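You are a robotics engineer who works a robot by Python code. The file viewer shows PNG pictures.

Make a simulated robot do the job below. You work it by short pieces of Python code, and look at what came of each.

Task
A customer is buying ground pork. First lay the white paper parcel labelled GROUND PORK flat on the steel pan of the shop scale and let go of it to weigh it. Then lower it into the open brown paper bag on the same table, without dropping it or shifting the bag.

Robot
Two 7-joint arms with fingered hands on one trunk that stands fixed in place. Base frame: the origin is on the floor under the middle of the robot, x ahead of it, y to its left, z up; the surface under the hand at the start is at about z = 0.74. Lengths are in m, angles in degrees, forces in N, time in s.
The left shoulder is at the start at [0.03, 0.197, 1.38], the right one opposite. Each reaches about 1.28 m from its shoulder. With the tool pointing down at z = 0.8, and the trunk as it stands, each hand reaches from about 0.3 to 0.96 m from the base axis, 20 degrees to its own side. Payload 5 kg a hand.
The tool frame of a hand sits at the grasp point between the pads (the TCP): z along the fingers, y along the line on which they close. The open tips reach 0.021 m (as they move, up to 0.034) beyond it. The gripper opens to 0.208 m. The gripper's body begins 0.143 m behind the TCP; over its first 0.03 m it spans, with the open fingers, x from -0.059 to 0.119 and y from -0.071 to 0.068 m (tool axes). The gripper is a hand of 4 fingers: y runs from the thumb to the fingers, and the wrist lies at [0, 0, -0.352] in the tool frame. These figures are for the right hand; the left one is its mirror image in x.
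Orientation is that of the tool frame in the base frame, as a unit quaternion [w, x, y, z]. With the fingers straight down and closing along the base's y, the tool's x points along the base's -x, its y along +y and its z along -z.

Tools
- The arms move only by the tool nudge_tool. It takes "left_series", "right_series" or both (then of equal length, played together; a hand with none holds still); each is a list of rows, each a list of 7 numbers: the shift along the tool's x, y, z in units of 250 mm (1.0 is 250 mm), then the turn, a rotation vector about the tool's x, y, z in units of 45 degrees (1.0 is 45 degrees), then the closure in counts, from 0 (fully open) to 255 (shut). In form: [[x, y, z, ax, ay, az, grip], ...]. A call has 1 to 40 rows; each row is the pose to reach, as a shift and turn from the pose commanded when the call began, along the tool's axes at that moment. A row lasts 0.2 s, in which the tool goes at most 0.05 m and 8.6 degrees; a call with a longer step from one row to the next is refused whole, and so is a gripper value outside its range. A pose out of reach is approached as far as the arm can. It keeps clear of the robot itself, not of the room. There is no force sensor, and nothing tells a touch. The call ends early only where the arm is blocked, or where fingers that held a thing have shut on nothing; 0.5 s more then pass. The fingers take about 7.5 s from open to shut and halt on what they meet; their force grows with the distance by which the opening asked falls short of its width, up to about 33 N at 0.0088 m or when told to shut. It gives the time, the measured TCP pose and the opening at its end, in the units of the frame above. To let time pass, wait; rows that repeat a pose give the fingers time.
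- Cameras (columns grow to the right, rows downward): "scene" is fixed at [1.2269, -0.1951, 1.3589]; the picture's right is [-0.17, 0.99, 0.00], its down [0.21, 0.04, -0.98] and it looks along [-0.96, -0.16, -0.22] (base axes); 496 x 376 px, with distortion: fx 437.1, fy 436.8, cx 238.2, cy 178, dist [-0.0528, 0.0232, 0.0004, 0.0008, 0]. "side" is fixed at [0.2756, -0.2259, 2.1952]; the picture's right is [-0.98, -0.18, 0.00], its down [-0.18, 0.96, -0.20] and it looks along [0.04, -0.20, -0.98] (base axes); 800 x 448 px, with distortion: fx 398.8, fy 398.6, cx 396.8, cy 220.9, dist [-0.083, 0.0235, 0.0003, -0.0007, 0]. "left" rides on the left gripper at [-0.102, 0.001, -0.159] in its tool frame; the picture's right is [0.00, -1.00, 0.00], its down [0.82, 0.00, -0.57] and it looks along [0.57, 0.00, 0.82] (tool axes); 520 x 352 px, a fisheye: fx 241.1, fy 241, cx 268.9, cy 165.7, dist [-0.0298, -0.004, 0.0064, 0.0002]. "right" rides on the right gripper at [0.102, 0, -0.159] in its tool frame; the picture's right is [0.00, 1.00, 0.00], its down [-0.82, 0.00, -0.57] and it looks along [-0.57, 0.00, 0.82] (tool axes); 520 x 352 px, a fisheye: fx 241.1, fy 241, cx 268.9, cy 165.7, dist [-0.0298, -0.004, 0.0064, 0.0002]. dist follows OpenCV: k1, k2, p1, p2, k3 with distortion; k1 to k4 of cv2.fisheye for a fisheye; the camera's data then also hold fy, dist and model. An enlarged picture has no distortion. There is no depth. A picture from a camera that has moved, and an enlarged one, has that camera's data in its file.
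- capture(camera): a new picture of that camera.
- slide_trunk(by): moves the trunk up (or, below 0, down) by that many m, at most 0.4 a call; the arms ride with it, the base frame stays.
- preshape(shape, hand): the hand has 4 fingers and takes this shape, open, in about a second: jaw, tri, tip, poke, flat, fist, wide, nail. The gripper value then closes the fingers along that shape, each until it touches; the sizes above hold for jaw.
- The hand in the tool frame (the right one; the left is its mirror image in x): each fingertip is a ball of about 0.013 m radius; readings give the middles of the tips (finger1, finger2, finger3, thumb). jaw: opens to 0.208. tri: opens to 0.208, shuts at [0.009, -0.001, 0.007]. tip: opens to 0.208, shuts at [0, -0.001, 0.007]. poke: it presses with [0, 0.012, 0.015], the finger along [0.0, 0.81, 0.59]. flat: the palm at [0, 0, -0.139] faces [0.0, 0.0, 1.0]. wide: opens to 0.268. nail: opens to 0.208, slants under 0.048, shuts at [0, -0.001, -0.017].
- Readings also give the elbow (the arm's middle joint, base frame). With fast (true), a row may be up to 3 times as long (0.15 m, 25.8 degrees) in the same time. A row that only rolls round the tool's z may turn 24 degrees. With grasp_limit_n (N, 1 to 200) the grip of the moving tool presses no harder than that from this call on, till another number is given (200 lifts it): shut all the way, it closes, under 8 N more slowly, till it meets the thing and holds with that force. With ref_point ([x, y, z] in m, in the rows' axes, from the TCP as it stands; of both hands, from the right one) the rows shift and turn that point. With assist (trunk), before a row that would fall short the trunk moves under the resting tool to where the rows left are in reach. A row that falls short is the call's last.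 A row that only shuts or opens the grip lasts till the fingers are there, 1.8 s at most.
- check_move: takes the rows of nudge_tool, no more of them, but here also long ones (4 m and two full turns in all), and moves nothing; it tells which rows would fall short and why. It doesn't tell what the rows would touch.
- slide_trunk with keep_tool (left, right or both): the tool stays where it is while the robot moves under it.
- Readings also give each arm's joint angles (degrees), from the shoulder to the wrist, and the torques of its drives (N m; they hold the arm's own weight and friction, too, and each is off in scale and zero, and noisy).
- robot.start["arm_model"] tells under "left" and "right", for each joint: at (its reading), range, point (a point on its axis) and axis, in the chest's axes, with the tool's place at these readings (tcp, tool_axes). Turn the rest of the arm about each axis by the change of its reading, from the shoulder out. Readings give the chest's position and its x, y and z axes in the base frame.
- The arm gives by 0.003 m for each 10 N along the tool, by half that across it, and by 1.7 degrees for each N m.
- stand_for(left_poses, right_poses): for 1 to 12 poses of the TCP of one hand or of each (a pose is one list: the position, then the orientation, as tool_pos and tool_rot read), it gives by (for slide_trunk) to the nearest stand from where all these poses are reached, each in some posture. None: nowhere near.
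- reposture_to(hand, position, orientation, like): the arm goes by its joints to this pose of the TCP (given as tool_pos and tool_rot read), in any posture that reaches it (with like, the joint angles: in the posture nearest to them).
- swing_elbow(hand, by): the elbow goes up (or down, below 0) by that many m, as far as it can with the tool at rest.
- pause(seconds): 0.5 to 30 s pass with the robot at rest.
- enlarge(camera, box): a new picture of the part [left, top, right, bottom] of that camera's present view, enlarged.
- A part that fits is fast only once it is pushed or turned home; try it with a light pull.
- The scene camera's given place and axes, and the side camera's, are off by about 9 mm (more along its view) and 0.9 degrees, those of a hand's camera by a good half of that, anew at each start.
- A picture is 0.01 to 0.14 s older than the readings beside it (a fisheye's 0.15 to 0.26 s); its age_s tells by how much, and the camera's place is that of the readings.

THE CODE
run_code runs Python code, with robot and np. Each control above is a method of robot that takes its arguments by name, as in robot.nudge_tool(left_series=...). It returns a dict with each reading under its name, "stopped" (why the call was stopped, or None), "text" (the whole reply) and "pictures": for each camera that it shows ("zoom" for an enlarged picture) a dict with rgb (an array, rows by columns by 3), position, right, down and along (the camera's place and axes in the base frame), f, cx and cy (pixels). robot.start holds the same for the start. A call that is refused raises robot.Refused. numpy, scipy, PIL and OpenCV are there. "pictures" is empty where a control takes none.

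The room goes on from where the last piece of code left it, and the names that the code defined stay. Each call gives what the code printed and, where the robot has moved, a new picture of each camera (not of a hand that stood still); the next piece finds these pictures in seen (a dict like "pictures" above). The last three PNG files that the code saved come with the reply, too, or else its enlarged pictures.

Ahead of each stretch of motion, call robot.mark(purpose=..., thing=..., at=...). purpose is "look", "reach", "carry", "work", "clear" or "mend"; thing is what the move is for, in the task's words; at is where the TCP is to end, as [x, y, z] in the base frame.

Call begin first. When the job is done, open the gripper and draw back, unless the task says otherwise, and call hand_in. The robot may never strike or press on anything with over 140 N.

Request:
begin()

```text
The code runs in /workdir/runs/start0.
clock: 0.0
left_tool_pos: [0.5516, -0.0361, 1.3966]
left_tool_rot: [0.0, -0.001, 1.0, 0.001]
left_opening: 0.208
left_shape: jaw
left_fingertips: [[-0.0369, 0.1164, 0.0083], [-0.0002, 0.1166, 0.0079], [0.037, 0.1171, 0.0082], [-0.0007, -0.1203, 0.0056]]
left_joint angles: [-37.7, 20.6, -5.4, 96.3, -15.5, 74.6, 128.1]
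left_joint torques: [-12.89, -26.44, 6.24, -22.13, 0.13, -0.25, 0.09]
left_elbow: [0.1951, 0.2251, 1.8281]
right_tool_pos: [0.2091, -0.7328, 1.3222]
right_tool_rot: [0.0, 0.0, 1.0, 0.001]
right_opening: 0.2079
right_shape: jaw
right_fingertips: [[0.0376, 0.1163, 0.0088], [-0.0003, 0.1157, 0.0087], [-0.0369, 0.1157, 0.0088], [0.0002, -0.1188, 0.0064]]
right_joint angles: [31.2, -7.2, -31.3, 104.0, -14.1, 64.6, -148.8]
right_joint torques: [0.39, -22.14, 5.95, -21.81, 0.52, 0.06, 0.09]
right_elbow: [-0.0018, -0.3705, 1.8255]
trunk travel left (down, up): [-0.232, 0.258]
chest position: [0.0017, -0.0048, 1.3792]
chest axes: [[1.0, 0.0, -0.0021], [0.0, 1.0, 0.002], [0.0021, -0.002, 1.0]]
at 0 s; pictures: scene, right, left, side
```

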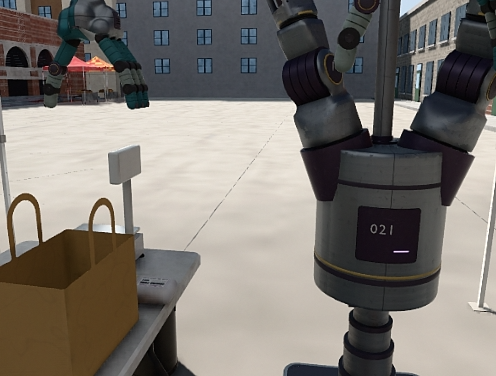

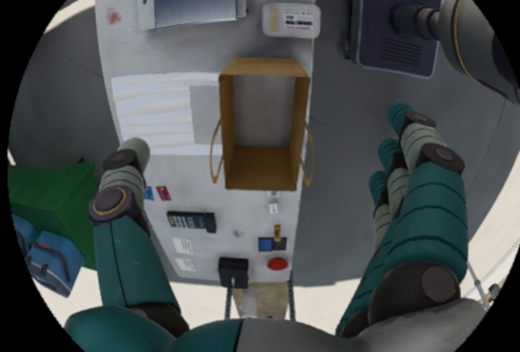

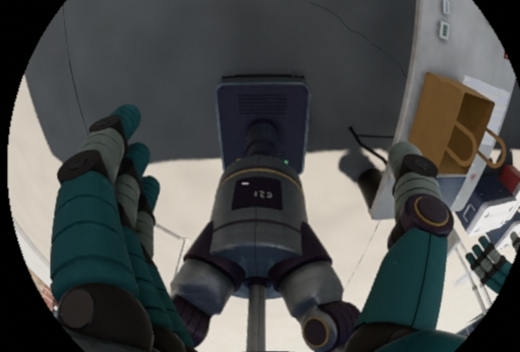

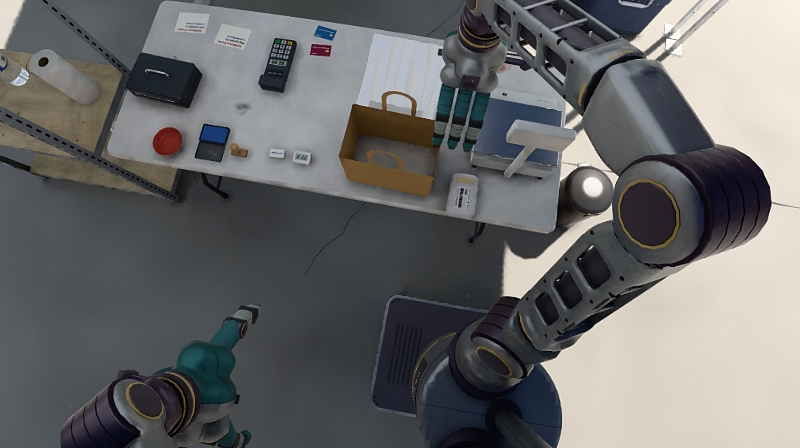

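```python
from PIL import Image
import json
def sv(p,n): Image.fromarray(p['rgb']).save(n)
z1=robot.enlarge(camera='side',box=[420,70,600,240])['pictures']['zoom']; sv(z1,'z1.png')
z2=robot.enlarge(camera='right',box=[230,0,350,80])['pictures']['zoom']; sv(z2,'z2.png')
z3=robot.enlarge(camera='scene',box=[0,130,240,376])['pictures']['zoom']; sv(z3,'z3.png')
for z in (z1,z2,z3): print({k:(v if k!='rgb' else v.shape) for k,v in z.items()})
print(robot.start.keys())
print(robot.start['arm_model'])
for k,z in robot.start['pictures'].items(): print(k,{k:(v if k!='rgb' else v.shape) for k,v in z.items()})
```

```text
{'position': array([ 0.2756, -0.2259,  2.1952]), 'right': array([-0.9829, -0.1844,  0.    ]), 'down': array([-0.1805,  0.9623, -0.2034]), 'along': array([ 0.0375, -0.1999, -0.9791]), 'f': 1017.4, 'cx': 102.3, 'cy': 398.2, 'age_s': 0.021, 'rgb': (448, 800, 3)}
{'position': array([ 0.1076, -0.7313,  1.4799]), 'right': array([5.7e-03, 1.0e+00, 9.0e-04]), 'down': array([ 0.8206, -0.0053,  0.5715]), 'along': array([ 0.5715, -0.0025, -0.8206]), 'f': 820.4, 'cx': 163.4, 'cy': 777.5, 'age_s': 0.191, 'rgb': (520, 520, 3)}
{'position': array([ 1.2269, -0.1951,  1.3589]), 'right': array([-0.1681,  0.9858,  0.    ]), 'down': array([ 0.2136,  0.0364, -0.9762]), 'along': array([-0.9624, -0.1641, -0.2167]), 'f': 652.5, 'cx': 401.5, 'cy': 72.9, 'age_s': 0.027, 'rgb': (375, 496, 3)}
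dict_keys(['stopped', 'text', 'clock', 'left_tool_pos', 'left_tool_rot', 'left_opening', 'left_shape', 'left_fingertips', 'left_joint angles', 'left_joint torques', 'left_elbow', 'right_tool_pos', 'right_tool_rot', 'right_opening', 'right_shape', 'right_fingertips', 'right_joint angles', 'right_joint torques', 'right_elbow', 'trunk travel left (down, up)', 'chest position', 'chest axes', 'pictures', 'arm_model'])
{'left': {'at': [-37.72, 20.63, -5.38, 96.33, -15.46, 74.63, 128.13], 'range': [[-129.0, 129.0], [-84.0, 118.0], [-147.0, 147.0], [2.0, 147.0], [-164.0, 164.0], [-115.0, 115.0], [-172.0, 172.0]], 'point': [[0.0275, 0.1383, -0.1657], [0.0272, 0.1997, 0.0014], [0.0669, 0.2169, 0.1382], [0.1938, 0.232, 0.4507], [0.3168, 0.1501, 0.4539], [0.5448, -0.0289, 0.3756], [0.545, -0.0291, 0.3056]], 'axis': [[-0.0019, 0.3448, 0.9387], [0.6123, 0.7425, -0.2715], [-0.2768, -0.1203, -0.9534], [0.5402, 0.801, -0.2579], [-0.7594, 0.5961, 0.2608], [0.6174, 0.7867, -0.0006], [-0.0031, 0.0032, 1.0]], 'slides': [False, False, False, False, False, False, False], 'tcp': [0.5459, -0.03, 0.0235], 'tool_axes': [[-1.0, 0.0, -0.0031], [0.0, 1.0, -0.0031], [0.0031, -0.0032, -1.0]]}, 'right': {'at': [31.19, -7.16, -31.25, 103.95, -14.07, 64.65, -148.76], 'range': [[-129.0, 129.0], [-84.0, 118.0], [-147.0, 147.0], [2.0, 147.0], [-164.0, 164.0], [-115.0, 115.0], [-172.0, 172.0]], 'point': [[0.0275, -0.1334, -0.1652], [0.0272, -0.1941, 0.0022], [0.0116, -0.2339, 0.1392], [-0.0051, -0.3642, 0.4502], [0.0615, -0.4942, 0.4281], [0.2027, -0.7267, 0.3007], [0.2029, -0.7269, 0.2307]], 'axis': [[0.0019, 0.341, -0.9401], [0.5174, 0.8041, 0.2928], [-0.1086, -0.2776, 0.9545], [0.8827, 0.4148, 0.2211], [0.47, -0.774, -0.4243], [0.855, 0.5186, 0.001], [0.0031, -0.0032, -1.0]], 'slides': [False, False, False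, False, False, False, False], 'tcp': [0.2038, -0.7278, -0.0515], 'tool_axes': [[-1.0, -0.0001, -0.0031], [-0.0001, 1.0, -0.0032], [0.0031, -0.0032, -1.0]]}}
scene {'position': array([ 1.2269, -0.1951,  1.3589]), 'right': array([-0.1681,  0.9858,  0.    ]), 'down': array([ 0.2136,  0.0364, -0.9762]), 'along': array([-0.9624, -0.1641, -0.2167]), 'f': 437.1, 'cx': 238.2, 'cy': 178.0, 'fy': 436.8, 'dist': array([-0.0528,  0.0232,  0.0004,  0.0008,  0.    ]), 'model': 'radial', 'age_s': 0.027, 'rgb': (376, 496, 3)}
right {'position': array([ 0.1076, -0.7313,  1.4799]), 'right': array([5.7e-03, 1.0e+00, 9.0e-04]), 'down': array([ 0.8206, -0.0053,  0.5715]), 'along': array([ 0.5715, -0.0025, -0.8206]), 'f': 241.1, 'cx': 268.9, 'cy': 165.7, 'fy': 241.0, 'dist': array([-0.0298, -0.004 ,  0.0064,  0.0002]), 'model': 'fisheye', 'age_s': 0.191, 'rgb': (352, 520, 3)}
left {'position': array([ 0.6536, -0.0366,  1.5558]), 'right': array([ 4.9e-03, -1.0e+00, -5.0e-04]), 'down': array([-0.8192, -0.0043,  0.5734]), 'along': array([-0.5734, -0.0025, -0.8192]), 'f': 241.1, 'cx': 268.9, 'cy': 165.7, 'fy': 241.0, 'dist': array([-0.0298, -0.004 ,  0.0064,  0.0002]), 'model': 'fisheye', 'age_s': 0.225, 'rgb': (352, 520, 3)}
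side {'position': array([ 0.2756, -0.2259,  2.1952]), 'right': array([-0.9829, -0.1844,  0.    ]), 'down': array([-0.1805,  0.9623, -0.2034]), 'along': array([ 0.0375, -0.1999, -0.9791]), 'f': 398.8, 'cx': 396.8, 'cy': 220.9, 'fy': 398.6, 'dist': array([-0.083 ,  0.0235,  0.0003, -0.0007,  0.    ]), 'model': 'radial', 'age_s': 0.021, 'rgb': (448, 800, 3)}
at 0 s; pictures: z1.png, z2.png, z3.png
```

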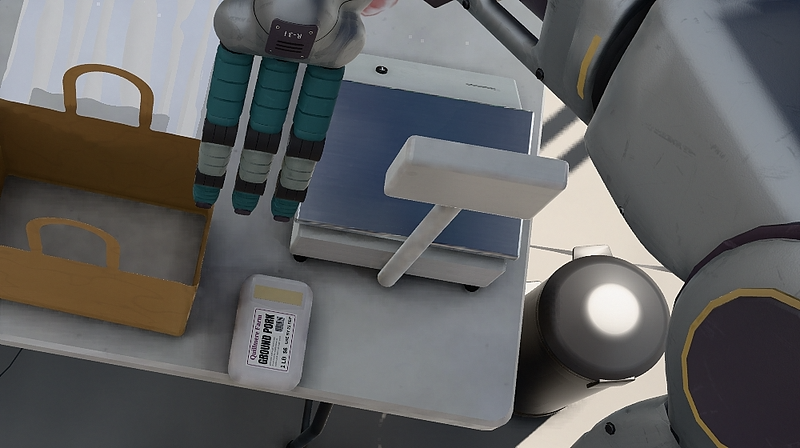

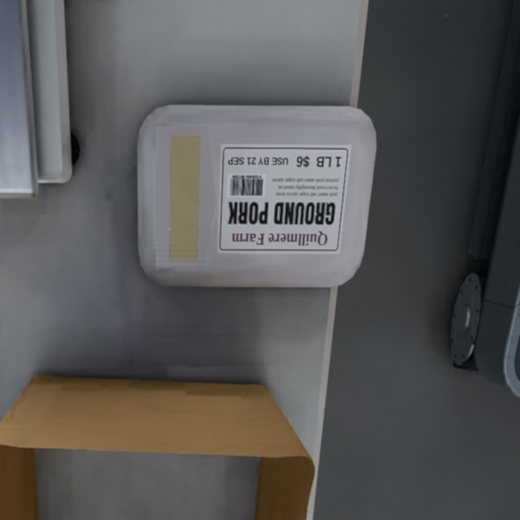

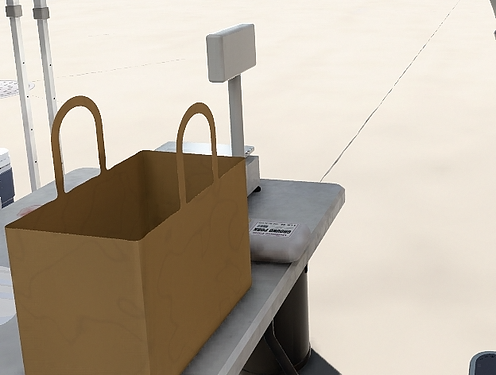

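```python
import cv2
from scipy.spatial.transform import Rotation as Rot
def ray(p,u,v):
    if 'dist' in p:
        K=np.array([[p['f'],0,p['cx']],[0,p['fy'],p['cy']],[0,0,1.]])
        pt=np.array([[[u,v]]],float)
        if p['model']=='fisheye': x,y=cv2.fisheye.undistortPoints(pt,K,np.array(p['dist'],float))[0,0]
        else: x,y=cv2.undistortPoints(pt,K,np.array(p['dist'],float))[0,0]
    else: x,y=(u-p['cx'])/p['f'],(v-p['cy'])/p['f']
    d=x*np.array(p['right'])+y*np.array(p['down'])+np.array(p['along'])
    return np.array(p['position']),d/np.linalg.norm(d)
def onz(p,u,v,z):
    o,d=ray(p,u,v); return o+d*(z-o[2])/d[2]
def tri(*obs):
    A=np.zeros((3,3));b=np.zeros(3);rs=[]
    for p,u,v in obs:
        o,d=ray(p,u,v);M=np.eye(3)-np.outer(d,d);A+=M;b+=M@o;rs.append((o,M))
    X=np.linalg.solve(A,b); return X,[float(np.linalg.norm(M@(X-o))) for o,M in rs]
def proj(p,X):
    X=np.atleast_2d(X)-p['position']
    c=np.stack([X@p['right'],X@p['down'],X@p['along']],1)
    if 'dist' in p:
        K=np.array([[p['f'],0,p['cx']],[0,p['fy'],p['cy']],[0,0,1.]])
        if p['model']=='fisheye': return cv2.fisheye.projectPoints(c[None],np.zeros(3),np.zeros(3),K,np.array(p['dist'],float))[0][0]
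        return cv2.projectPoints(c,np.zeros(3),np.zeros(3),K,np.array(p['dist'],float))[0][:,0]
    return np.stack([p['cx']+p['f']*c[:,0]/c[:,2],p['cy']+p['f']*c[:,1]/c[:,2]],1)
np.set_printoptions(precision=4,suppress=True)
S0=robot.start['pictures']
z4=robot.enlarge(camera='side',box=[430,160,500,225])['pictures']['zoom']; sv(z4,'z4.png')
z5=robot.enlarge(camera='right',box=[100,0,340,210])['pictures']['zoom']; sv(z5,'z5.png')
z6=robot.enlarge(camera='scene',box=[110,220,210,320])['pictures']['zoom']; sv(z6,'z6.png')
```

```text
at 0 s; pictures: z4.png, z5.png, z6.png
```

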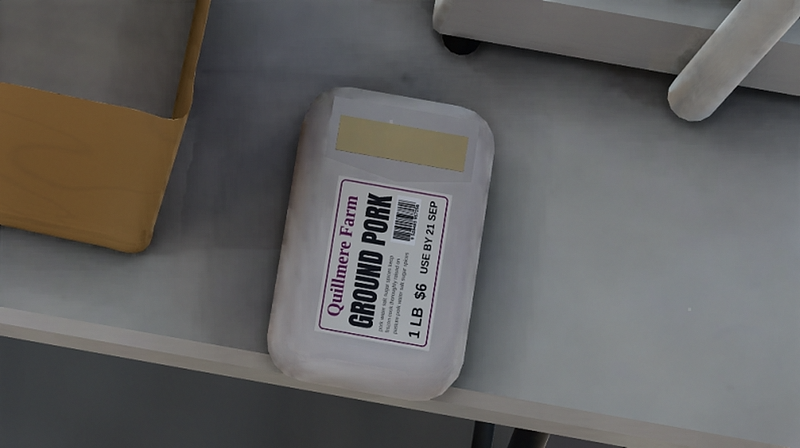

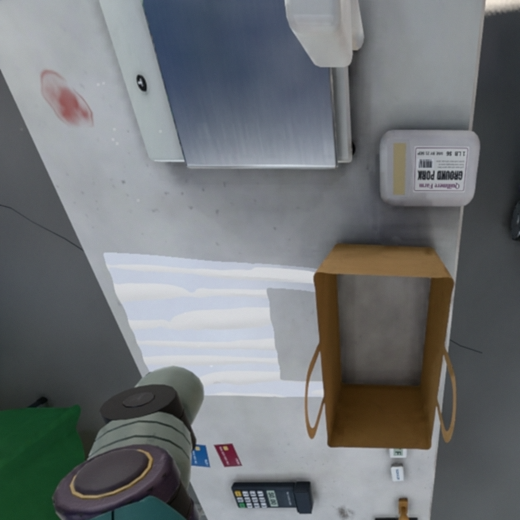

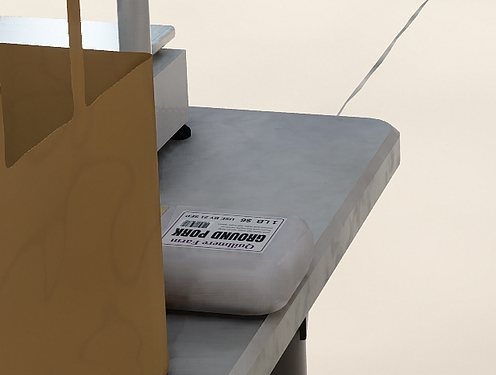

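```python
for n,a,b,c in [('-y-x',(451,195),(220,143),(184,211)),('+y-x',(429,351),(352,145),(286,218)),('+y+x',(314,332),(338,254),(262,253)),('-y+x',(339,176),(217,253),(159,243))]:
    print(n,tri((z4,*a),(z2,*b),(z6,*c)), tri((z4,*a),(z2,*b))[0], tri((z6,*c),(z2,*b))[0])
print('bag rim')
# -x+y corner, -x-y corner, +x-y, +x+y
for n,a,b,c in [('-x+y',(z1,194,287),(z5,453,279),(z3,245,157)),('-x-y',None,(z5,315,274),(z3,142,150)),('+x-y',(S0['side'],353,103),(z5,327,446),(z3,6,226)),('+x+y',(S0['side'],339,156),(z5,431,448),(z3,139,241))]:
    print(n,tri(*[o for o in (a,b,c) if o]))
print('bag bottom',tri((z1,182,336),(z5,432,246),(z3,251,284)))
print('pan corner +x+y',tri((z1,299,221),(z5,335,167)))
print('foot',tri((z4,459,45),(z2,74,150)))
print('table corner',tri((z1,510,422),(z6,392,122)))
z7=robot.enlarge(camera='scene',box=[80,130,170,270])['pictures']['zoom']; sv(z7,'z7.png')
z8=robot.enlarge(camera='side',box=[325,80,455,205])['pictures']['zoom']; sv(z8,'z8.png')
z9=robot.enlarge(camera='left',box=[370,50,520,260])['pictures']['zoom']; sv(z9,'z9.png')
```

```text
-y-x (array([ 0.074 , -0.6886,  0.7814]), [0.0029362104394719886, 0.00381967194637638, 0.0035188206565231633]) [ 0.0736 -0.6918  0.7681] [ 0.0715 -0.6894  0.7809]
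+y-x (array([ 0.0747, -0.6006,  0.7827]), [0.0015082764880484508, 0.002695692907277536, 0.002375317783835553]) [ 0.0745 -0.6019  0.7745] [ 0.0735 -0.6011  0.7826]
+y+x (array([ 0.1362, -0.6007,  0.7819]), [0.0022181565499509006, 0.004668859053276782, 0.0037869272377896706]) [ 0.1367 -0.6028  0.7679] [ 0.1349 -0.6017  0.7821]
-y+x (array([ 0.1354, -0.687 ,  0.7831]), [0.0026928058957110773, 0.005403637635277863, 0.0058226206082907395]) [ 0.1363 -0.6916  0.7675] [ 0.1331 -0.6875  0.7826]
bag rim
-x+y (array([ 0.2327, -0.6385,  0.9756]), [0.0037792595394796377, 0.005021808910284541, 0.0037185226011702366])
-x-y (array([ 0.2223, -0.8346,  0.9759]), [0.002218670185078981, 0.0022186701850790387])
+x-y (array([ 0.5358, -0.8466,  0.9775]), [0.005595529738390218, 0.0076049701094016925, 0.006888482877206784])
+x+y (array([ 0.5432, -0.6508,  0.9764]), [0.00291545466514218, 0.0044018969722716, 0.005757233475572482])
bag bottom (array([ 0.229 , -0.6426,  0.7335]), [0.004998432995327057, 0.006428947041946618, 0.004314700639898378])
pan corner +x+y (array([ 0.0991, -0.8179,  0.8106]), [0.0012419914078255728, 0.001241991407825598])
foot (array([ 0.0749, -0.7969,  0.718 ]), [0.0017174770498342077, 0.0017174770498341757])
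table corner (array([-0.2612, -0.6001,  0.7306]), [9.879465731909201e-05, 9.87946573192279e-05])
at 0 s; pictures: z7.png, z8.png, z9.png
```

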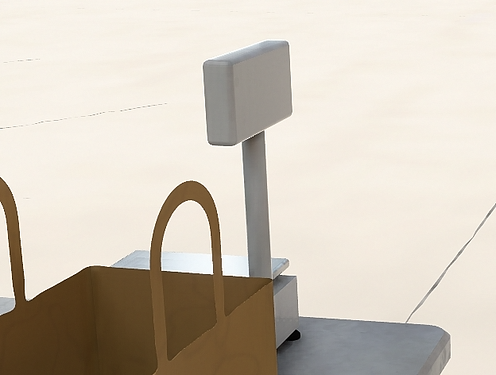

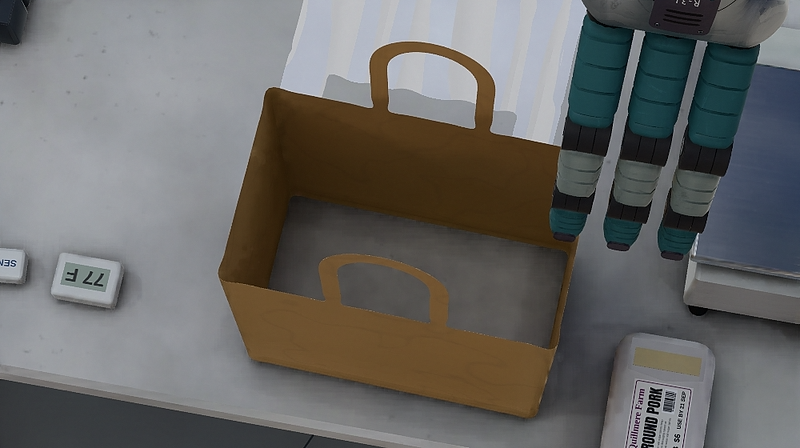

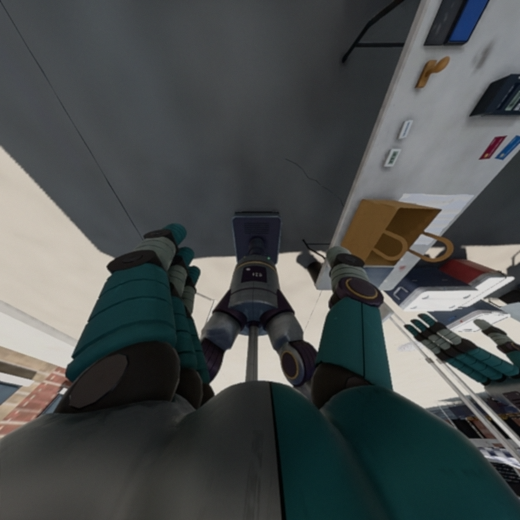

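```python
print('display top +x -y',tri((z7,204,62),(z1,414,135)))
print('display top +x +y',tri((z7,231,63),(z1,410,163)))
print('display top -x +y',tri((z7,289,42),(z1,566,188)))
print('display bot +x +y',tri((z7,234,146),(z1,385,195),(z5,350,66)))
print('display bot -x +y',tri((z7,292,114),(z1,530,219)))
print('pan -x+y',tri((z7,289,260),(z1,517,257)))
print('pan -x-y',tri((z7,135,251),(z1,533,111)))
for z in (0.81,0.82):
    print(z,'pan',onz(z5,335,167,z),onz(z5,188,167,z),onz(z1,299,221,z),onz(z1,517,257,z),onz(z1,533,111,z))
print('post base',onz(z1,387,279,0.77))
print('handle near top',tri((z3,198,102),(z8,385,257)))
print('handle far top',tri((z3,78,96),(z8,435,45)))
for z in (0.762,):
    print([onz(z2,*a,z) for a in [(260,105),(250,287),(137,200),(372,190)]])
    print([onz(z4,*a,z) for a in [(481,250),(286,225),(405,95),(355,392)]])
za=robot.enlarge(camera='scene',box=[20,0,170,120])['pictures']['zoom']; sv(za,'za.png')
zb=robot.enlarge(camera='right',box=[200,50,325,200])['pictures']['zoom']; sv(zb,'zb.png')
zc=robot.enlarge(camera='side',box=[410,0,600,160])['pictures']['zoom']; sv(zc,'zc.png')
```

```text
display top +x -y (array([ 0.0307, -0.7932,  1.1515]), [0.0018899151344219354, 0.0018899151344219831])
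display top +x +y (array([ 0.031 , -0.7603,  1.151 ]), [0.0011732608284594247, 0.0011732608284592183])
display top -x +y (array([-0.1409, -0.7627,  1.15  ]), [0.0015838844602936318, 0.0015838844602936075])
display bot +x +y (array([ 0.0313, -0.7641,  1.0557]), [0.0024604157441745307, 0.0019672617078506953, 0.00220484699685143])
display bot -x +y (array([-0.1393, -0.7629,  1.0581]), [0.00169521830675992, 0.0016952183067598433])
pan -x+y (array([-0.2074, -0.8067,  0.8379]), [0.002427602833412529, 0.002427602833412438])
pan -x-y (array([-0.2072, -1.0336,  0.838 ]), [0.0014713395985889498, 0.0014713395985891736])
0.81 pan [ 0.1002 -0.8184  0.81  ] [ 0.0989 -1.0514  0.81  ] [ 0.0979 -0.8177  0.81  ] [-0.2169 -0.8212  0.81  ] [-0.2168 -1.0519  0.81  ]
0.82 pan [ 0.1003 -0.8171  0.82  ] [ 0.099  -1.0466  0.82  ] [ 0.0991 -0.8134  0.82  ] [-0.2134 -0.8169  0.82  ] [-0.2133 -1.0459  0.82  ]
post base [-0.0473 -0.7693  0.77  ]
handle near top (array([ 0.3846, -0.6383,  1.1164]), [0.0034667148107603023, 0.003466714810760381])
handle far top (array([ 0.3791, -0.8322,  1.1155]), [0.00298363474208708, 0.002983634742087358])
[array([ 0.0516, -0.6647,  0.762 ]), array([ 0.1579, -0.6657,  0.762 ]), array([ 0.1039, -0.7495,  0.762 ]), array([ 0.099 , -0.5821,  0.762 ])]
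[array([ 0.0536, -0.6663,  0.762 ]), array([ 0.1602, -0.6607,  0.762 ]), array([ 0.1075, -0.7461,  0.762 ]), array([ 0.1089, -0.5755,  0.762 ])]
at 0 s; pictures: za.png, zb.png, zc.png
```

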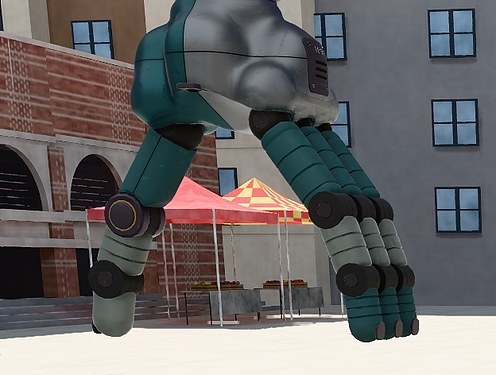

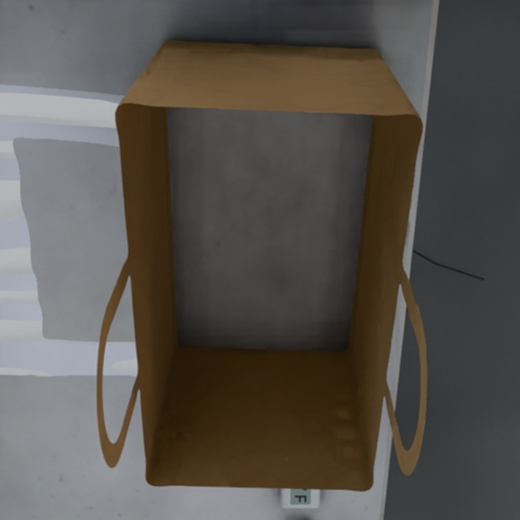

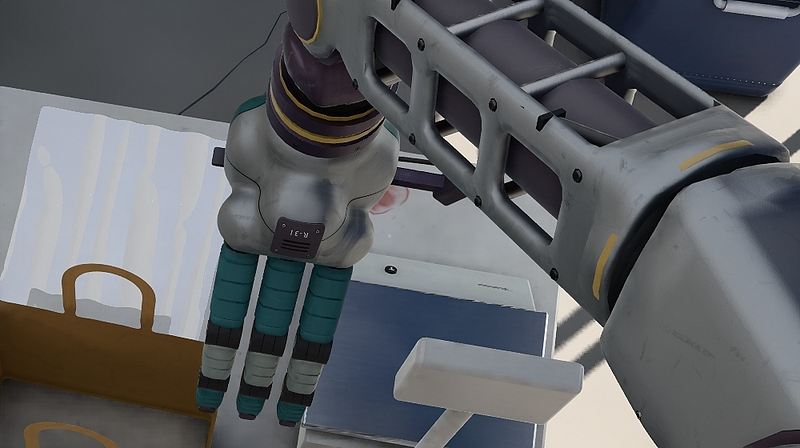

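```python
def q2R(q): return Rot.from_quat([q[1],q[2],q[3],q[0]])
def R2q(R):
    q=R.as_quat(); return [q[3],q[0],q[1],q[2]]
DOWN=q2R([0,0,1,0])
def Y(deg): return Rot.from_euler('z',deg,degrees=True)*DOWN
cmd={'p':np.array(robot.start['right_tool_pos']),'R':q2R(robot.start['right_tool_rot']),'g':0}
def rows_of(poses):
    out=[]
    for p,R,g in poses:
        d=cmd['R'].inv().apply(np.array(p)-cmd['p'])/0.25
        r=(cmd['R'].inv()*R).as_rotvec(degrees=True)/45
        out.append([*map(float,d),*map(float,r),float(g)])
    return out
def steps(poses):
    P=[cmd['p']]+[np.array(p[0]) for p in poses];Rs=[cmd['R']]+[p[1] for p in poses]
    return max(np.linalg.norm(b-a) for a,b in zip(P,P[1:])),max(np.degrees((a.inv()*b).magnitude()) for a,b in zip(Rs,Rs[1:]))
def show(r):
    for k in ('stopped','clock','right_tool_pos','right_tool_rot','right_opening','right_fingertips','right_joint angles','right_joint torques','right_elbow','chest position'): print(k,r.get(k))
def go(poses,**kw):
    r=robot.nudge_tool(right_series=rows_of(poses),**kw)
    cmd.update(p=np.array(poses[-1][0],float),R=poses[-1][1],g=poses[-1][2]); show(r); return r
def ss(t):
    t=np.clip(t,0,1); return t*t*(3-2*t)
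p0=cmd['p'].copy(); p1=np.array([0.105,-0.665,1.03]); N=20
path1=[]
for i in range(1,N+1):
    t=i/N
    p=p0+(p1-p0)*np.array([ss(t/0.8),ss(t/0.8),ss(t)**1.5])
    path1.append((p,Y(-90*ss(t/0.82)),80*ss(t/0.9)))
print(steps(path1))
for p,R,g in path1: print(p,p+R.apply([0,-0.135+g/255*0.104,0.02]),round(g))
print(robot.check_move(right_series=rows_of(path1))['text'])
print(robot.check_move(right_series=rows_of([path1[-1],([0.105,-0.665,0.78],Y(-90),80),([0.105,-0.665,0.9],Y(-90),80),([0.12,-0.92,0.92],Y(-90),80),([-0.03,-0.93,0.87],Y(-90),80),([0.1,-0.93,1.2],Y(-45),80),([0.4,-0.74,1.2],Y(-2),80),([0.4,-0.74,0.78],Y(-2),80)]))['text'])
```

```text
(np.float64(0.026802934494845655), np.float64(8.210487369597088))
[ 0.2079 -0.732   1.322 ] [ 0.2057 -0.8667  1.302 ] 1
[ 0.2046 -0.7299  1.3208] [ 0.196  -0.8635  1.3008] 3
[ 0.1995 -0.7265  1.3178] [ 0.1812 -0.8579  1.2978] 6
[ 0.1928 -0.7222  1.3124] [ 0.1624 -0.8495  1.2924] 10
[ 0.185  -0.7171  1.3042] [ 0.1409 -0.8382  1.2842] 15
[ 0.1762 -0.7113  1.2929] [ 0.1181 -0.8238  1.2729] 21
[ 0.1668 -0.7052  1.2785] [ 0.0953 -0.8066  1.2585] 27
[ 0.157  -0.6989  1.2612] [ 0.0737 -0.7872  1.2412] 33
[ 0.1473 -0.6926  1.2412] [ 0.0544 -0.7664  1.2212] 40
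[ 0.1379 -0.6865  1.2189] [ 0.0379 -0.7452  1.1989] 47
[ 0.1291 -0.6807  1.1949] [ 0.0247 -0.7247  1.1749] 53
[ 0.1213 -0.6756  1.1698] [ 0.0147 -0.7061  1.1498] 59
[ 0.1146 -0.6713  1.1443] [ 0.0077 -0.6901  1.1243] 65
[ 0.1095 -0.6679  1.1194] [ 0.0034 -0.6776  1.0994] 70
[ 0.1062 -0.6658  1.0957] [ 0.0014 -0.6692  1.0757] 74
[ 0.105  -0.665   1.0744] [ 0.0015 -0.6653  1.0544] 77
[ 0.105  -0.665   1.0562] [ 0.0023 -0.665   1.0362] 79
[ 0.105  -0.665   1.0422] [ 0.0026 -0.665   1.0222] 80
[ 0.105  -0.665   1.0332] [ 0.0026 -0.665   1.0132] 80
[ 0.105 -0.665  1.03 ] [ 0.0026 -0.665   1.01  ] 80
every row is in reach
right fingertips at the last pose, as now bent (base frame): [[0.22, -0.628, 1.022], [0.22, -0.665, 1.022], [0.22, -0.702, 1.022], [-0.015, -0.665, 1.025]]
every row is in reach
right fingertips at the last pose, as now bent (base frame): [[0.366, -0.623, 0.772], [0.403, -0.624, 0.772], [0.44, -0.626, 0.772], [0.395, -0.859, 0.775]]
at 0 s; pictures: scene, side
```

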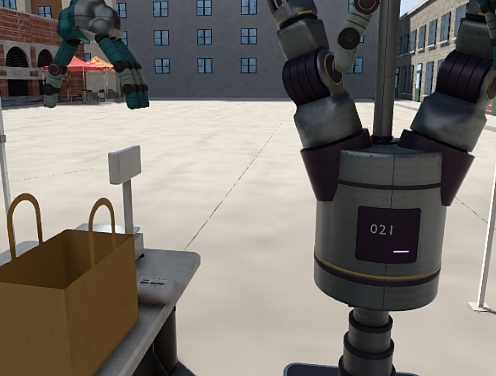

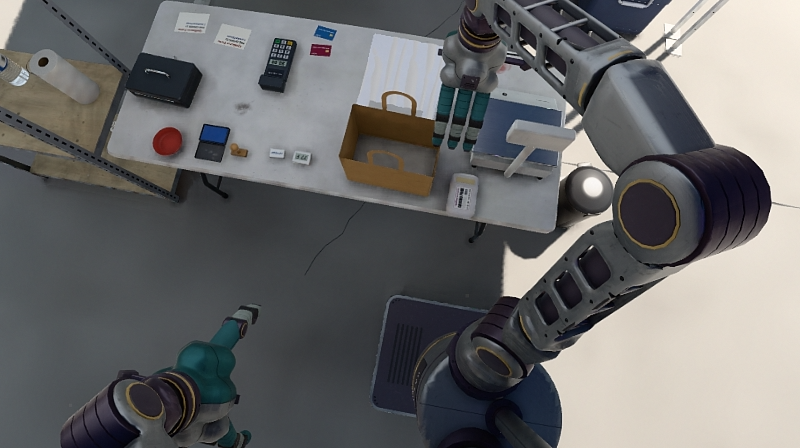

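```python
def E(c,b): return robot.enlarge(camera=c,box=b)['pictures']['zoom']
pre={'r_bag1':E('right',[210,50,320,110]),'r_bag2':E('right',[205,125,320,200]),'r_pan':E('right',[130,0,260,60]),
     's_bag':E('side',[335,90,445,200]),'s_pan':E('side',[462,80,580,185]),'c_bag':E('scene',[0,185,150,300]),'c_pan':E('scene',[90,210,170,270])}
N=21;path1=[]
for i in range(1,N+1):
    t=i/N
    p=p0+(p1-p0)*np.array([ss(t/0.78),ss(t/0.72),ss(t)**1.8])
    path1.append((p,Y(-90*ss(t/0.78)),75*ss(t/0.9)))
print(steps(path1))
robot.mark(purpose='reach',thing='white paper parcel labelled GROUND PORK',at=[0.105,-0.665,0.78])
r1=go(path1)
A1=r1['pictures']
print(A1.keys())
a1=E('right',[170,60,370,260]); sv(a1,'a1.png')
a2=E('scene',[60,60,260,260]); sv(a2,'a2.png')
```

```text
(np.float64(0.02684760442595496), np.float64(8.219710952875221))
stopped None
clock 5.4
right_tool_pos [0.1043, -0.6638, 1.0322]
right_tool_rot [0.0, 0.707, 0.707, 0.0]
right_opening 0.1462
right_fingertips [[0.0365, 0.086, 0.0086], [0.0004, 0.0864, 0.0091], [-0.0374, 0.0857, 0.0089], [-0.0005, -0.0886, 0.0069]]
right_joint angles [51.7, 9.9, -31.3, 129.7, 6.7, 21.9, -87.6]
right_joint torques [0.94, -29.62, 0.17, -13.22, 0.62, -0.14, 0.11]
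right_elbow [0.0862, -0.4578, 1.7806]
chest position [0.0015, -0.0048, 1.3793]
dict_keys([])
at 5 s; pictures: scene, right, side, a1.png, a2.png
```

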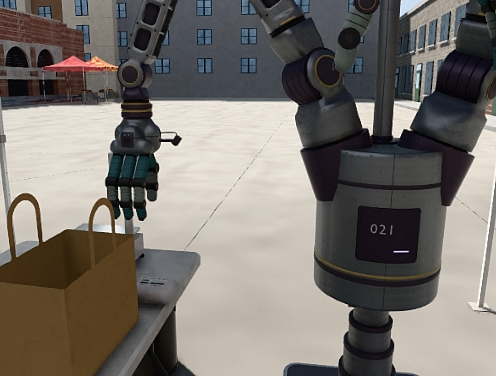

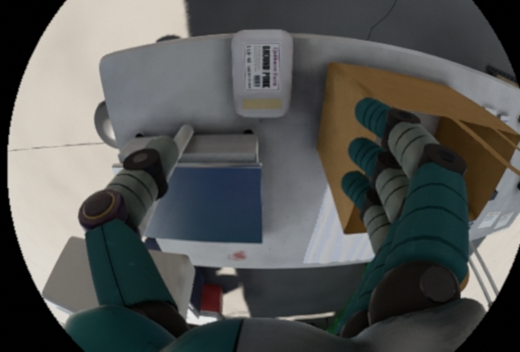

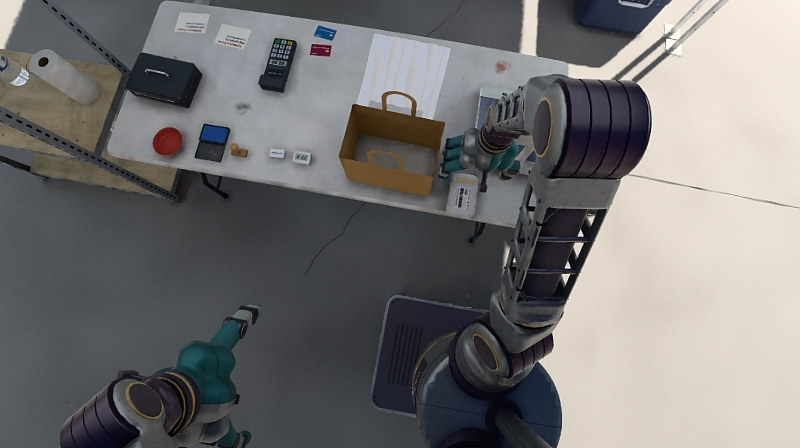

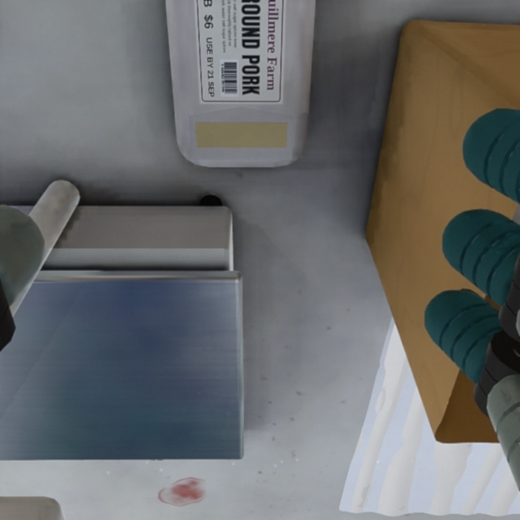

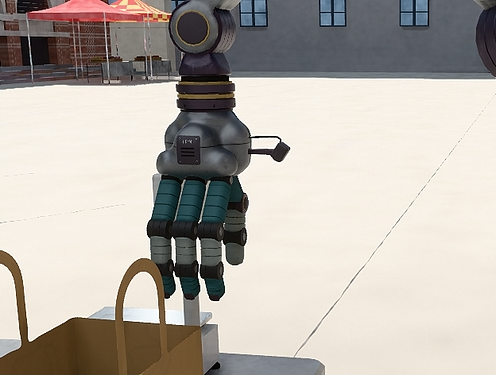

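```python
S1=dict(seen)
b1=E('right',[210,20,315,125]); sv(b1,'b1.png')
b2=E('side',[425,100,535,200]); sv(b2,'b2.png')
b3=E('right',[200,115,340,255]); sv(b3,'b3.png')
b4=E('right',[300,40,400,140]); b5=E('scene',[95,100,195,230]); b6=E('side',[335,90,455,200])
```

```text
at 5 s; pictures: b1.png, b2.png, b3.png
```

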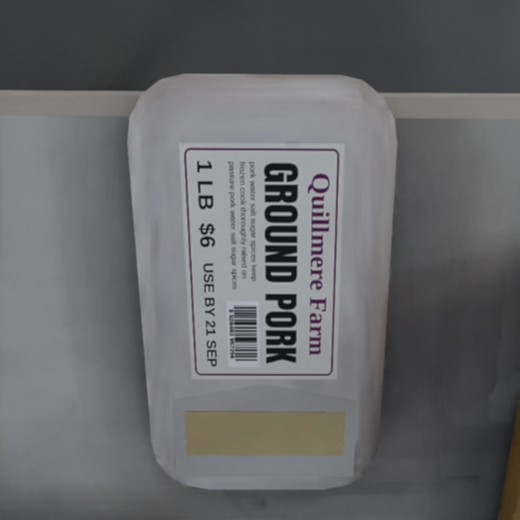

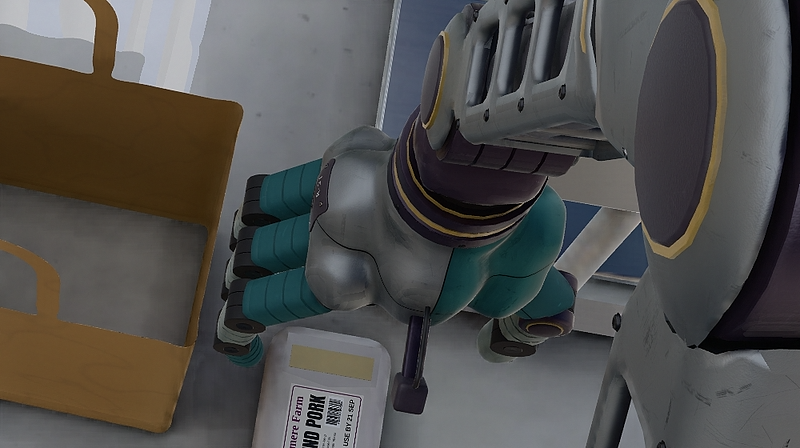

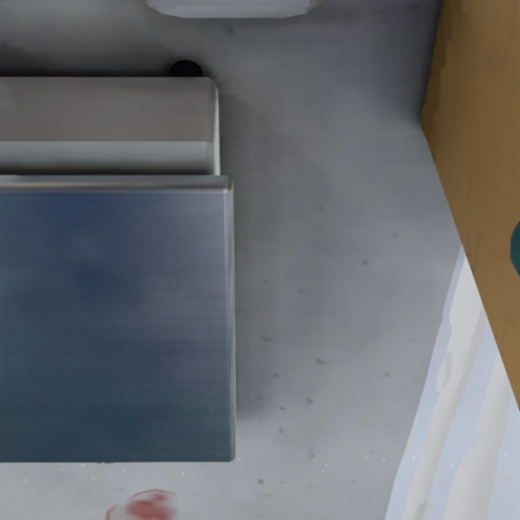

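```python
for k,v in pre.items(): sv(v,k+'.png')
sv(b4,'b4.png');sv(b5,'b5.png');sv(b6,'b6.png')
```

```text
at 5 s; pictures: b4.png, b5.png, b6.png
```

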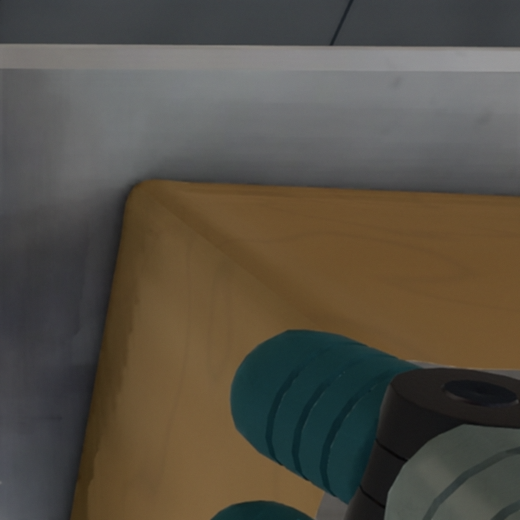

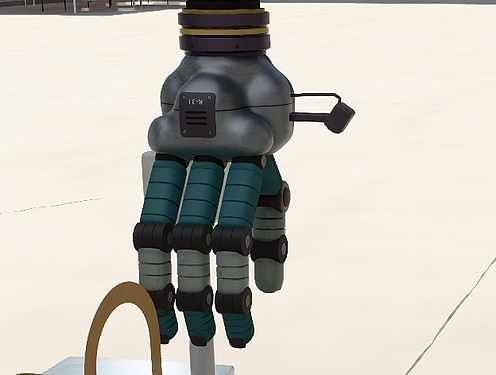

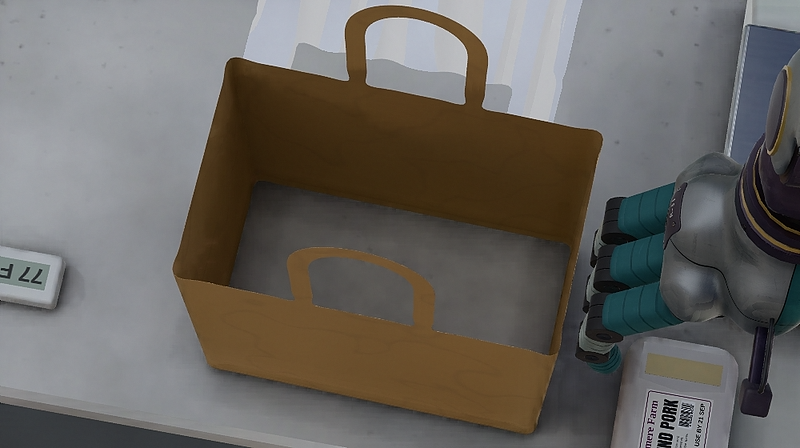

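View /workdir/runs/start0/r_bag1.png

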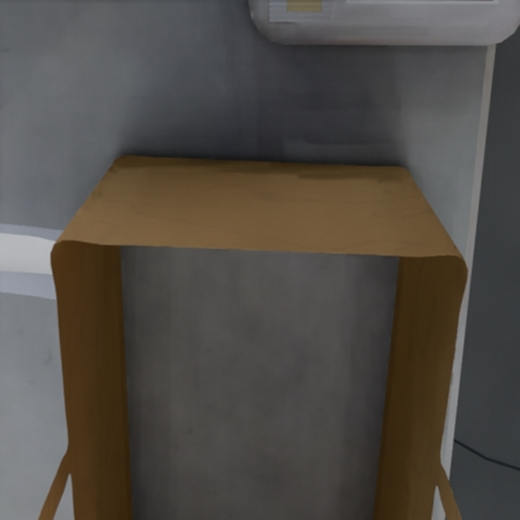

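View /workdir/runs/start0/r_bag2.png

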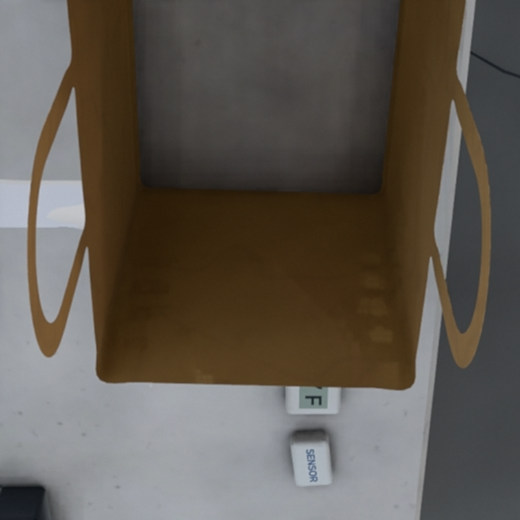

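View /workdir/runs/start0/r_pan.png

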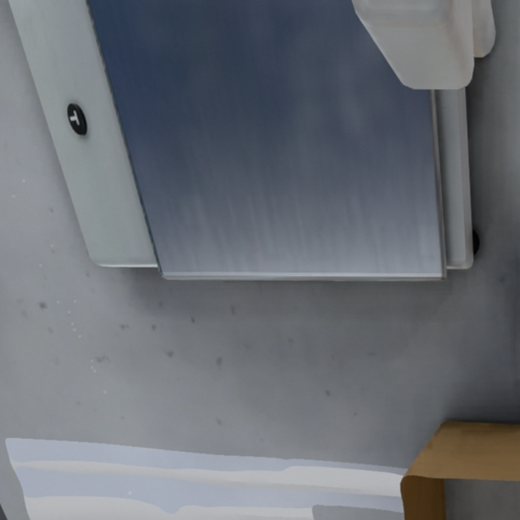

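View /workdir/runs/start0/s_pan.png

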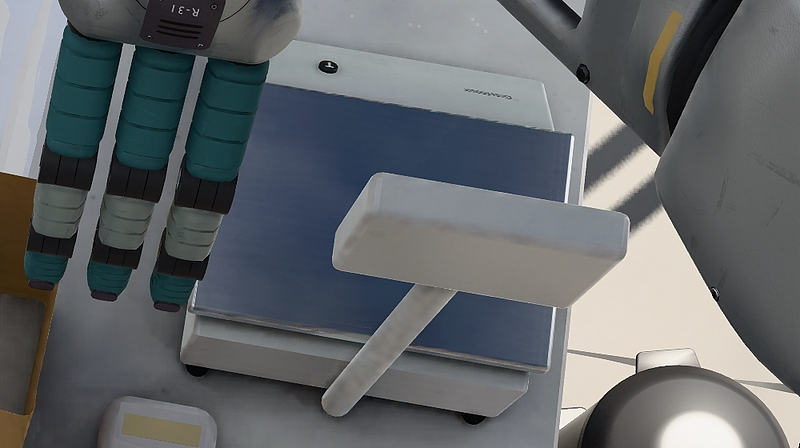

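View /workdir/runs/start0/c_bag.png

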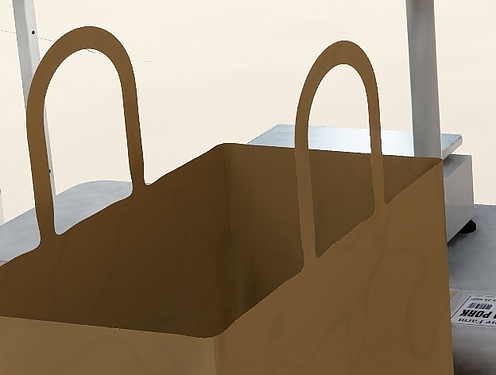

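View /workdir/runs/start0/c_pan.png

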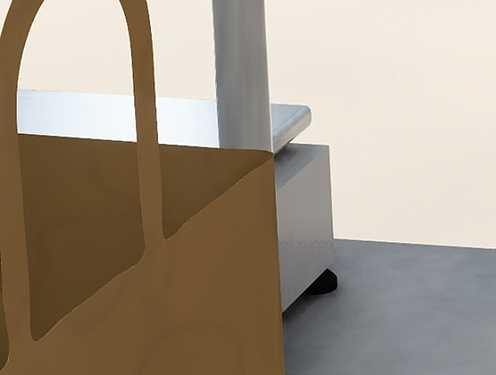

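```python
from scipy.optimize import least_squares
def cam_of(p):
    if np.allclose(p['position'],S0['scene']['position'],atol=1e-3): return 0
    if np.allclose(p['position'],S0['side']['position'],atol=1e-3): return 1
    return 2
def corr(p,C):
    c=C[cam_of(p)]; M=np.stack([p['right'],p['down'],p['along']],1)
    M2=M@Rot.from_rotvec(c[3:]).as_matrix()
    q={k:v for k,v in p.items()}; q.update(position=p['position']+M@c[:3],right=M2[:,0],down=M2[:,1],along=M2[:,2]); return q
P=pre
OBS={
'L--':[(z4,451,195),(z2,220,143),(z6,184,211),(b1,190,379)],
'L-+':[(z4,429,351),(z2,352,145),(z6,286,218),(b1,178,142)],
'L++':[(z4,314,332),(z2,338,254),(z6,262,253),(b1,345,143)],
'L+-':[(z4,339,176),(z2,217,253),(b1,336,380)],
'T-+':[(b1,185,411),(z2,200,136),(z4,464,172)],
'T++':[(b1,346,412),(z2,198,262),(z4,335,149)],
'T+-':[(b1,343,456),(z2,169,261),(z4,341,114)],
'T--':[(b1,187,455),(z2,171,136),(z4,469,137)],
'pan++':[(b3,231,190),(P['r_pan'],443,274),(P['s_pan'],191,306)],
'pan+-':[(b3,232,461),(P['r_pan'],162,274)],
'pan-+':[(P['s_pan'],547,367),(P['c_pan'],308,106),(z7,288,259)],
'pan--':[(P['s_pan'],573,135),(P['c_bag'],277,125),(z7,135,251)],
'rim-+':[(b6,555,354),(P['r_bag1'],464,260),(P['c_pan'],272,153)],
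'rim--':[(b6,600,132),(P['r_bag1'],55,244),(P['c_bag'],222,144),(a1,438,441)],
'rim+-':[(b6,230,59),(P['r_bag2'],99,380),(z3,6,226)],
'rim++':[(b6,175,275),(P['r_bag2'],412,387),(P['c_bag'],216,336)],
'bot-+':[(b6,531,432),(b4,135,185),(P['r_bag1'],408,168),(z3,251,284)],
'bot--':[(P['r_bag1'],119,157),(b3,421,122)],
'bot+-':[(b6,255,183),(P['r_bag2'],143,186)],
'bot++':[(b6,210,365),(P['r_bag2'],380,192)],
'tare':[(P['r_pan'],76,118),(P['s_pan'],328,66)],
'spot1':[(b3,321,362),(P['r_pan'],219,361)],
'spot2':[(b3,310,401),(P['r_pan'],170,354)],
'spot3':[(b3,365,263),(P['r_pan'],328,393)],
'spot4':[(b3,267,339),(P['r_pan'],233,310)],
'disp':[(z7,289,42),(z1,566,188)],
}
LEVEL=[['L--','L-+','L++','L+-','T-+','T++','T+-','T--'],['pan++','pan+-','pan-+','pan--'],['rim-+','rim--','rim+-','rim++'],['bot-+','bot--','bot+-','bot++','spot1','spot2','spot3','spot4']]
def BA(OBS,LEVEL,verbose=True):
    names=list(OBS)
    X0=np.array([tri(*OBS[n])[0] for n in names])
    def res(x):
        C=x[:18].reshape(3,6);X=x[18:].reshape(-1,3);r=[]
        for i,s in enumerate((1,1,0.55)):
            r+=list(C[i,:3]/(np.array([0.005,0.005,0.008])*s))+list(C[i,3:]/(np.radians(0.55)*s))
        for n,Xi in zip(names,X):
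            for p,u,v in OBS[n]:
                q=corr(p,C); d=np.linalg.norm(Xi-q['position'])
                sig=np.hypot(1.0,(0.0008 if n[0] in 'LT' else 0.0015)*p['f']/d)
                r+=list((proj(q,Xi)[0]-[u,v])/sig)
        for L in LEVEL:
            z=np.array([X[names.index(n),2] for n in L]); r+=list((z-z.mean())/0.001)
        return np.array(r)
    s=least_squares(res,np.r_[np.zeros(18),X0.ravel()],loss='soft_l1',x_scale=0.01)
    C=s.x[:18].reshape(3,6);X=dict(zip(names,s.x[18:].reshape(-1,3)))
    sd=np.sqrt(np.diag(np.linalg.inv(s.jac.T@s.jac)))[18:].reshape(-1,3)
    if verbose:
        print('rms',np.sqrt(np.mean(s.fun**2)),'max',np.abs(s.fun).max()); print(C[:,:3],np.degrees(C[:,3:]))
        for n,d in zip(names,sd): print(n,X[n],d)
    return C,X
C,X=BA(OBS,LEVEL)
for z in (0.755,0.765):
    print(z,[onz(corr(b1,C),*a,z) for a in [(128,135),(151,440),(397,135),(380,440),(265,73),(265,490)]])
    print([onz(corr(z2,C),*a,z) for a in [(260,105),(250,287),(137,200),(372,190)]])
```

```text
rms 0.41673215642930234 max 3.031302080398033
[[-0.0021  0.0005 -0.0055]
 [ 0.001   0.0015 -0.0036]
 [ 0.0003 -0.0012 -0.0012]] [[ 0.1564  0.2416  0.0146]
 [-0.055   0.144   0.2473]
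 [ 0.0952  0.917  -0.1826]]
L-- [ 0.0699 -0.6843  0.784 ] [0.0012 0.0012 0.005 ]
L-+ [ 0.0701 -0.5962  0.7845] [0.0012 0.001  0.005 ]
L++ [ 0.1321 -0.5962  0.7842] [0.001  0.0009 0.0049]
L+- [ 0.1319 -0.684   0.7844] [0.001  0.0012 0.005 ]
T-+ [ 0.0662 -0.6981  0.7844] [0.0012 0.0012 0.005 ]
T++ [ 0.1369 -0.698   0.7847] [0.001  0.0012 0.005 ]
T+- [ 0.1365 -0.7183  0.7845] [0.0011 0.0013 0.005 ]
T-- [ 0.0662 -0.7179  0.7845] [0.0012 0.0013 0.005 ]
pan++ [ 0.0983 -0.8059  0.8396] [0.0018 0.002  0.0053]
pan+- [ 0.0982 -1.0296  0.8396] [0.0022 0.0033 0.0053]
pan-+ [-0.2147 -0.8053  0.8398] [0.003  0.0026 0.0054]
pan-- [-0.2153 -1.0311  0.8394] [0.0034 0.0034 0.0054]
rim-+ [ 0.2275 -0.6362  0.9775] [0.0012 0.0012 0.004 ]
rim-- [ 0.2216 -0.8298  0.9773] [0.0014 0.0017 0.004 ]
rim+- [ 0.5335 -0.8401  0.9779] [0.0021 0.0025 0.0041]
rim++ [ 0.5396 -0.6459  0.9779] [0.002 0.002 0.004]
bot-+ [ 0.2276 -0.6362  0.737 ] [0.0012 0.0013 0.0055]
bot-- [ 0.2204 -0.8267  0.7366] [0.0015 0.0023 0.0056]
bot+- [ 0.5345 -0.8377  0.7366] [0.0023 0.003  0.0056]
bot++ [ 0.54   -0.6467  0.7368] [0.0021 0.0024 0.0056]
tare [ 0.0008 -1.0829  0.7973] [0.0052 0.0151 0.0274]
spot1 [ 0.1669 -1.0445  0.7367] [0.0023 0.0035 0.0056]
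spot2 [ 0.1608 -1.0906  0.7366] [0.0024 0.0038 0.0056]
spot3 [ 0.194  -0.9424  0.7367] [0.0018 0.0029 0.0056]
spot4 [ 0.1244 -1.0193  0.7366] [0.0022 0.0034 0.0056]
disp [-0.1467 -0.7601  1.1527] [0.0031 0.0029 0.0048]
0.755 [array([ 0.0473, -0.5965,  0.755 ]), array([ 0.0469, -0.722 ,  0.755 ]), array([ 0.1546, -0.5958,  0.755 ]), array([ 0.1555, -0.7217,  0.755 ]), array([ 0.102 , -0.5753,  0.755 ]), array([ 0.1007, -0.7472,  0.755 ])]
[array([ 0.0474, -0.6561,  0.755 ]), array([ 0.1549, -0.6558,  0.755 ]), array([ 0.1012, -0.7412,  0.755 ]), array([ 0.0943, -0.5718,  0.755 ])]
0.765 [array([ 0.0487, -0.5957,  0.765 ]), array([ 0.0482, -0.7183,  0.765 ]), array([ 0.1535, -0.595 ,  0.765 ]), array([ 0.1544, -0.718 ,  0.765 ]), array([ 0.1021, -0.575 ,  0.765 ]), array([ 0.1008, -0.7429,  0.765 ])]
[array([ 0.0482, -0.6571,  0.765 ]), array([ 0.1542, -0.6569,  0.765 ]), array([ 0.1013, -0.741 ,  0.765 ]), array([ 0.0945, -0.574 ,  0.765 ])]
at 5 s; pictures: none, as the robot has not moved
```

```python
def onplane(p,u,v,n,x0):
    o,d=ray(p,u,v); n=np.array(n,float); return o+d*((np.array(x0)-o)@n)/(d@n)
T0p=np.array(robot.start['right_tool_pos']);T0R=q2R(robot.start['right_tool_rot'])
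qa=corr(za,C)
def tool_on_x(p,u,v,x,Tp,TR): return TR.inv().apply(onplane(p,u,v,TR.apply([1,0,0]),Tp+TR.apply([x,0,0]))-Tp)
for n,u,v,x in [('base',258,124,-0.051),('k1',322,210,-0.053),('k2',347,279,-0.052),('tip',363,327,-0.037),('tb',180,128,0),('tk1',122,213,-0.018),('tk2',104,278,-0.016),('ttip',114,320,0),('bodyL',131,100,0),('bodyR',340,100,0.04)]:
    print(n,tool_on_x(qa,u,v,x,T0p,T0R))
T1p=np.array(r1['right_tool_pos']);T1R=q2R(r1['right_tool_rot'])
def overlay(p,pts,name,rad=0.013,sc=2):
    im=cv2.resize(p['rgb'],None,fx=sc,fy=sc,interpolation=cv2.INTER_CUBIC).copy()
    for q,col in ((p,(255,0,0)),(corr(p,C),(0,255,0))):
        for c in pts:
            d=c-q['position'];d/=np.linalg.norm(d);a=np.cross(d,[0.3,0.5,0.8]);a/=np.linalg.norm(a);b=np.cross(d,a)
            th=np.linspace(0,2*np.pi,40);uv=proj(q,c+rad*(np.outer(np.cos(th),a)+np.outer(np.sin(th),b)))
            cv2.polylines(im,[np.round((uv+0.5)*sc-0.5).astype(np.int32)],True,col,1)
    Image.fromarray(im).save(name)
tips1=T1p+T1R.apply(r1['right_fingertips'])
overlay(S1['right'],tips1,'o1.png')
overlay(za,T0p+T0R.apply(robot.start['right_fingertips']),'o2.png')
overlay(b5,tips1,'o3.png')
```

```text
base [-0.051   0.0473 -0.1373]
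k1 [-0.053   0.095  -0.0744]
k2 [-0.052   0.1115 -0.0236]
tip [-0.037   0.1158  0.013 ]
tb [-0.     -0.045  -0.1407]
tk1 [-0.018  -0.0907 -0.0747]
tk2 [-0.016  -0.1131 -0.0238]
ttip [-0.     -0.1179  0.0105]
bodyL [-0.     -0.0853 -0.1627]
bodyR [ 0.04    0.0737 -0.164 ]
at 5 s; pictures: o1.png, o2.png, o3.png
```

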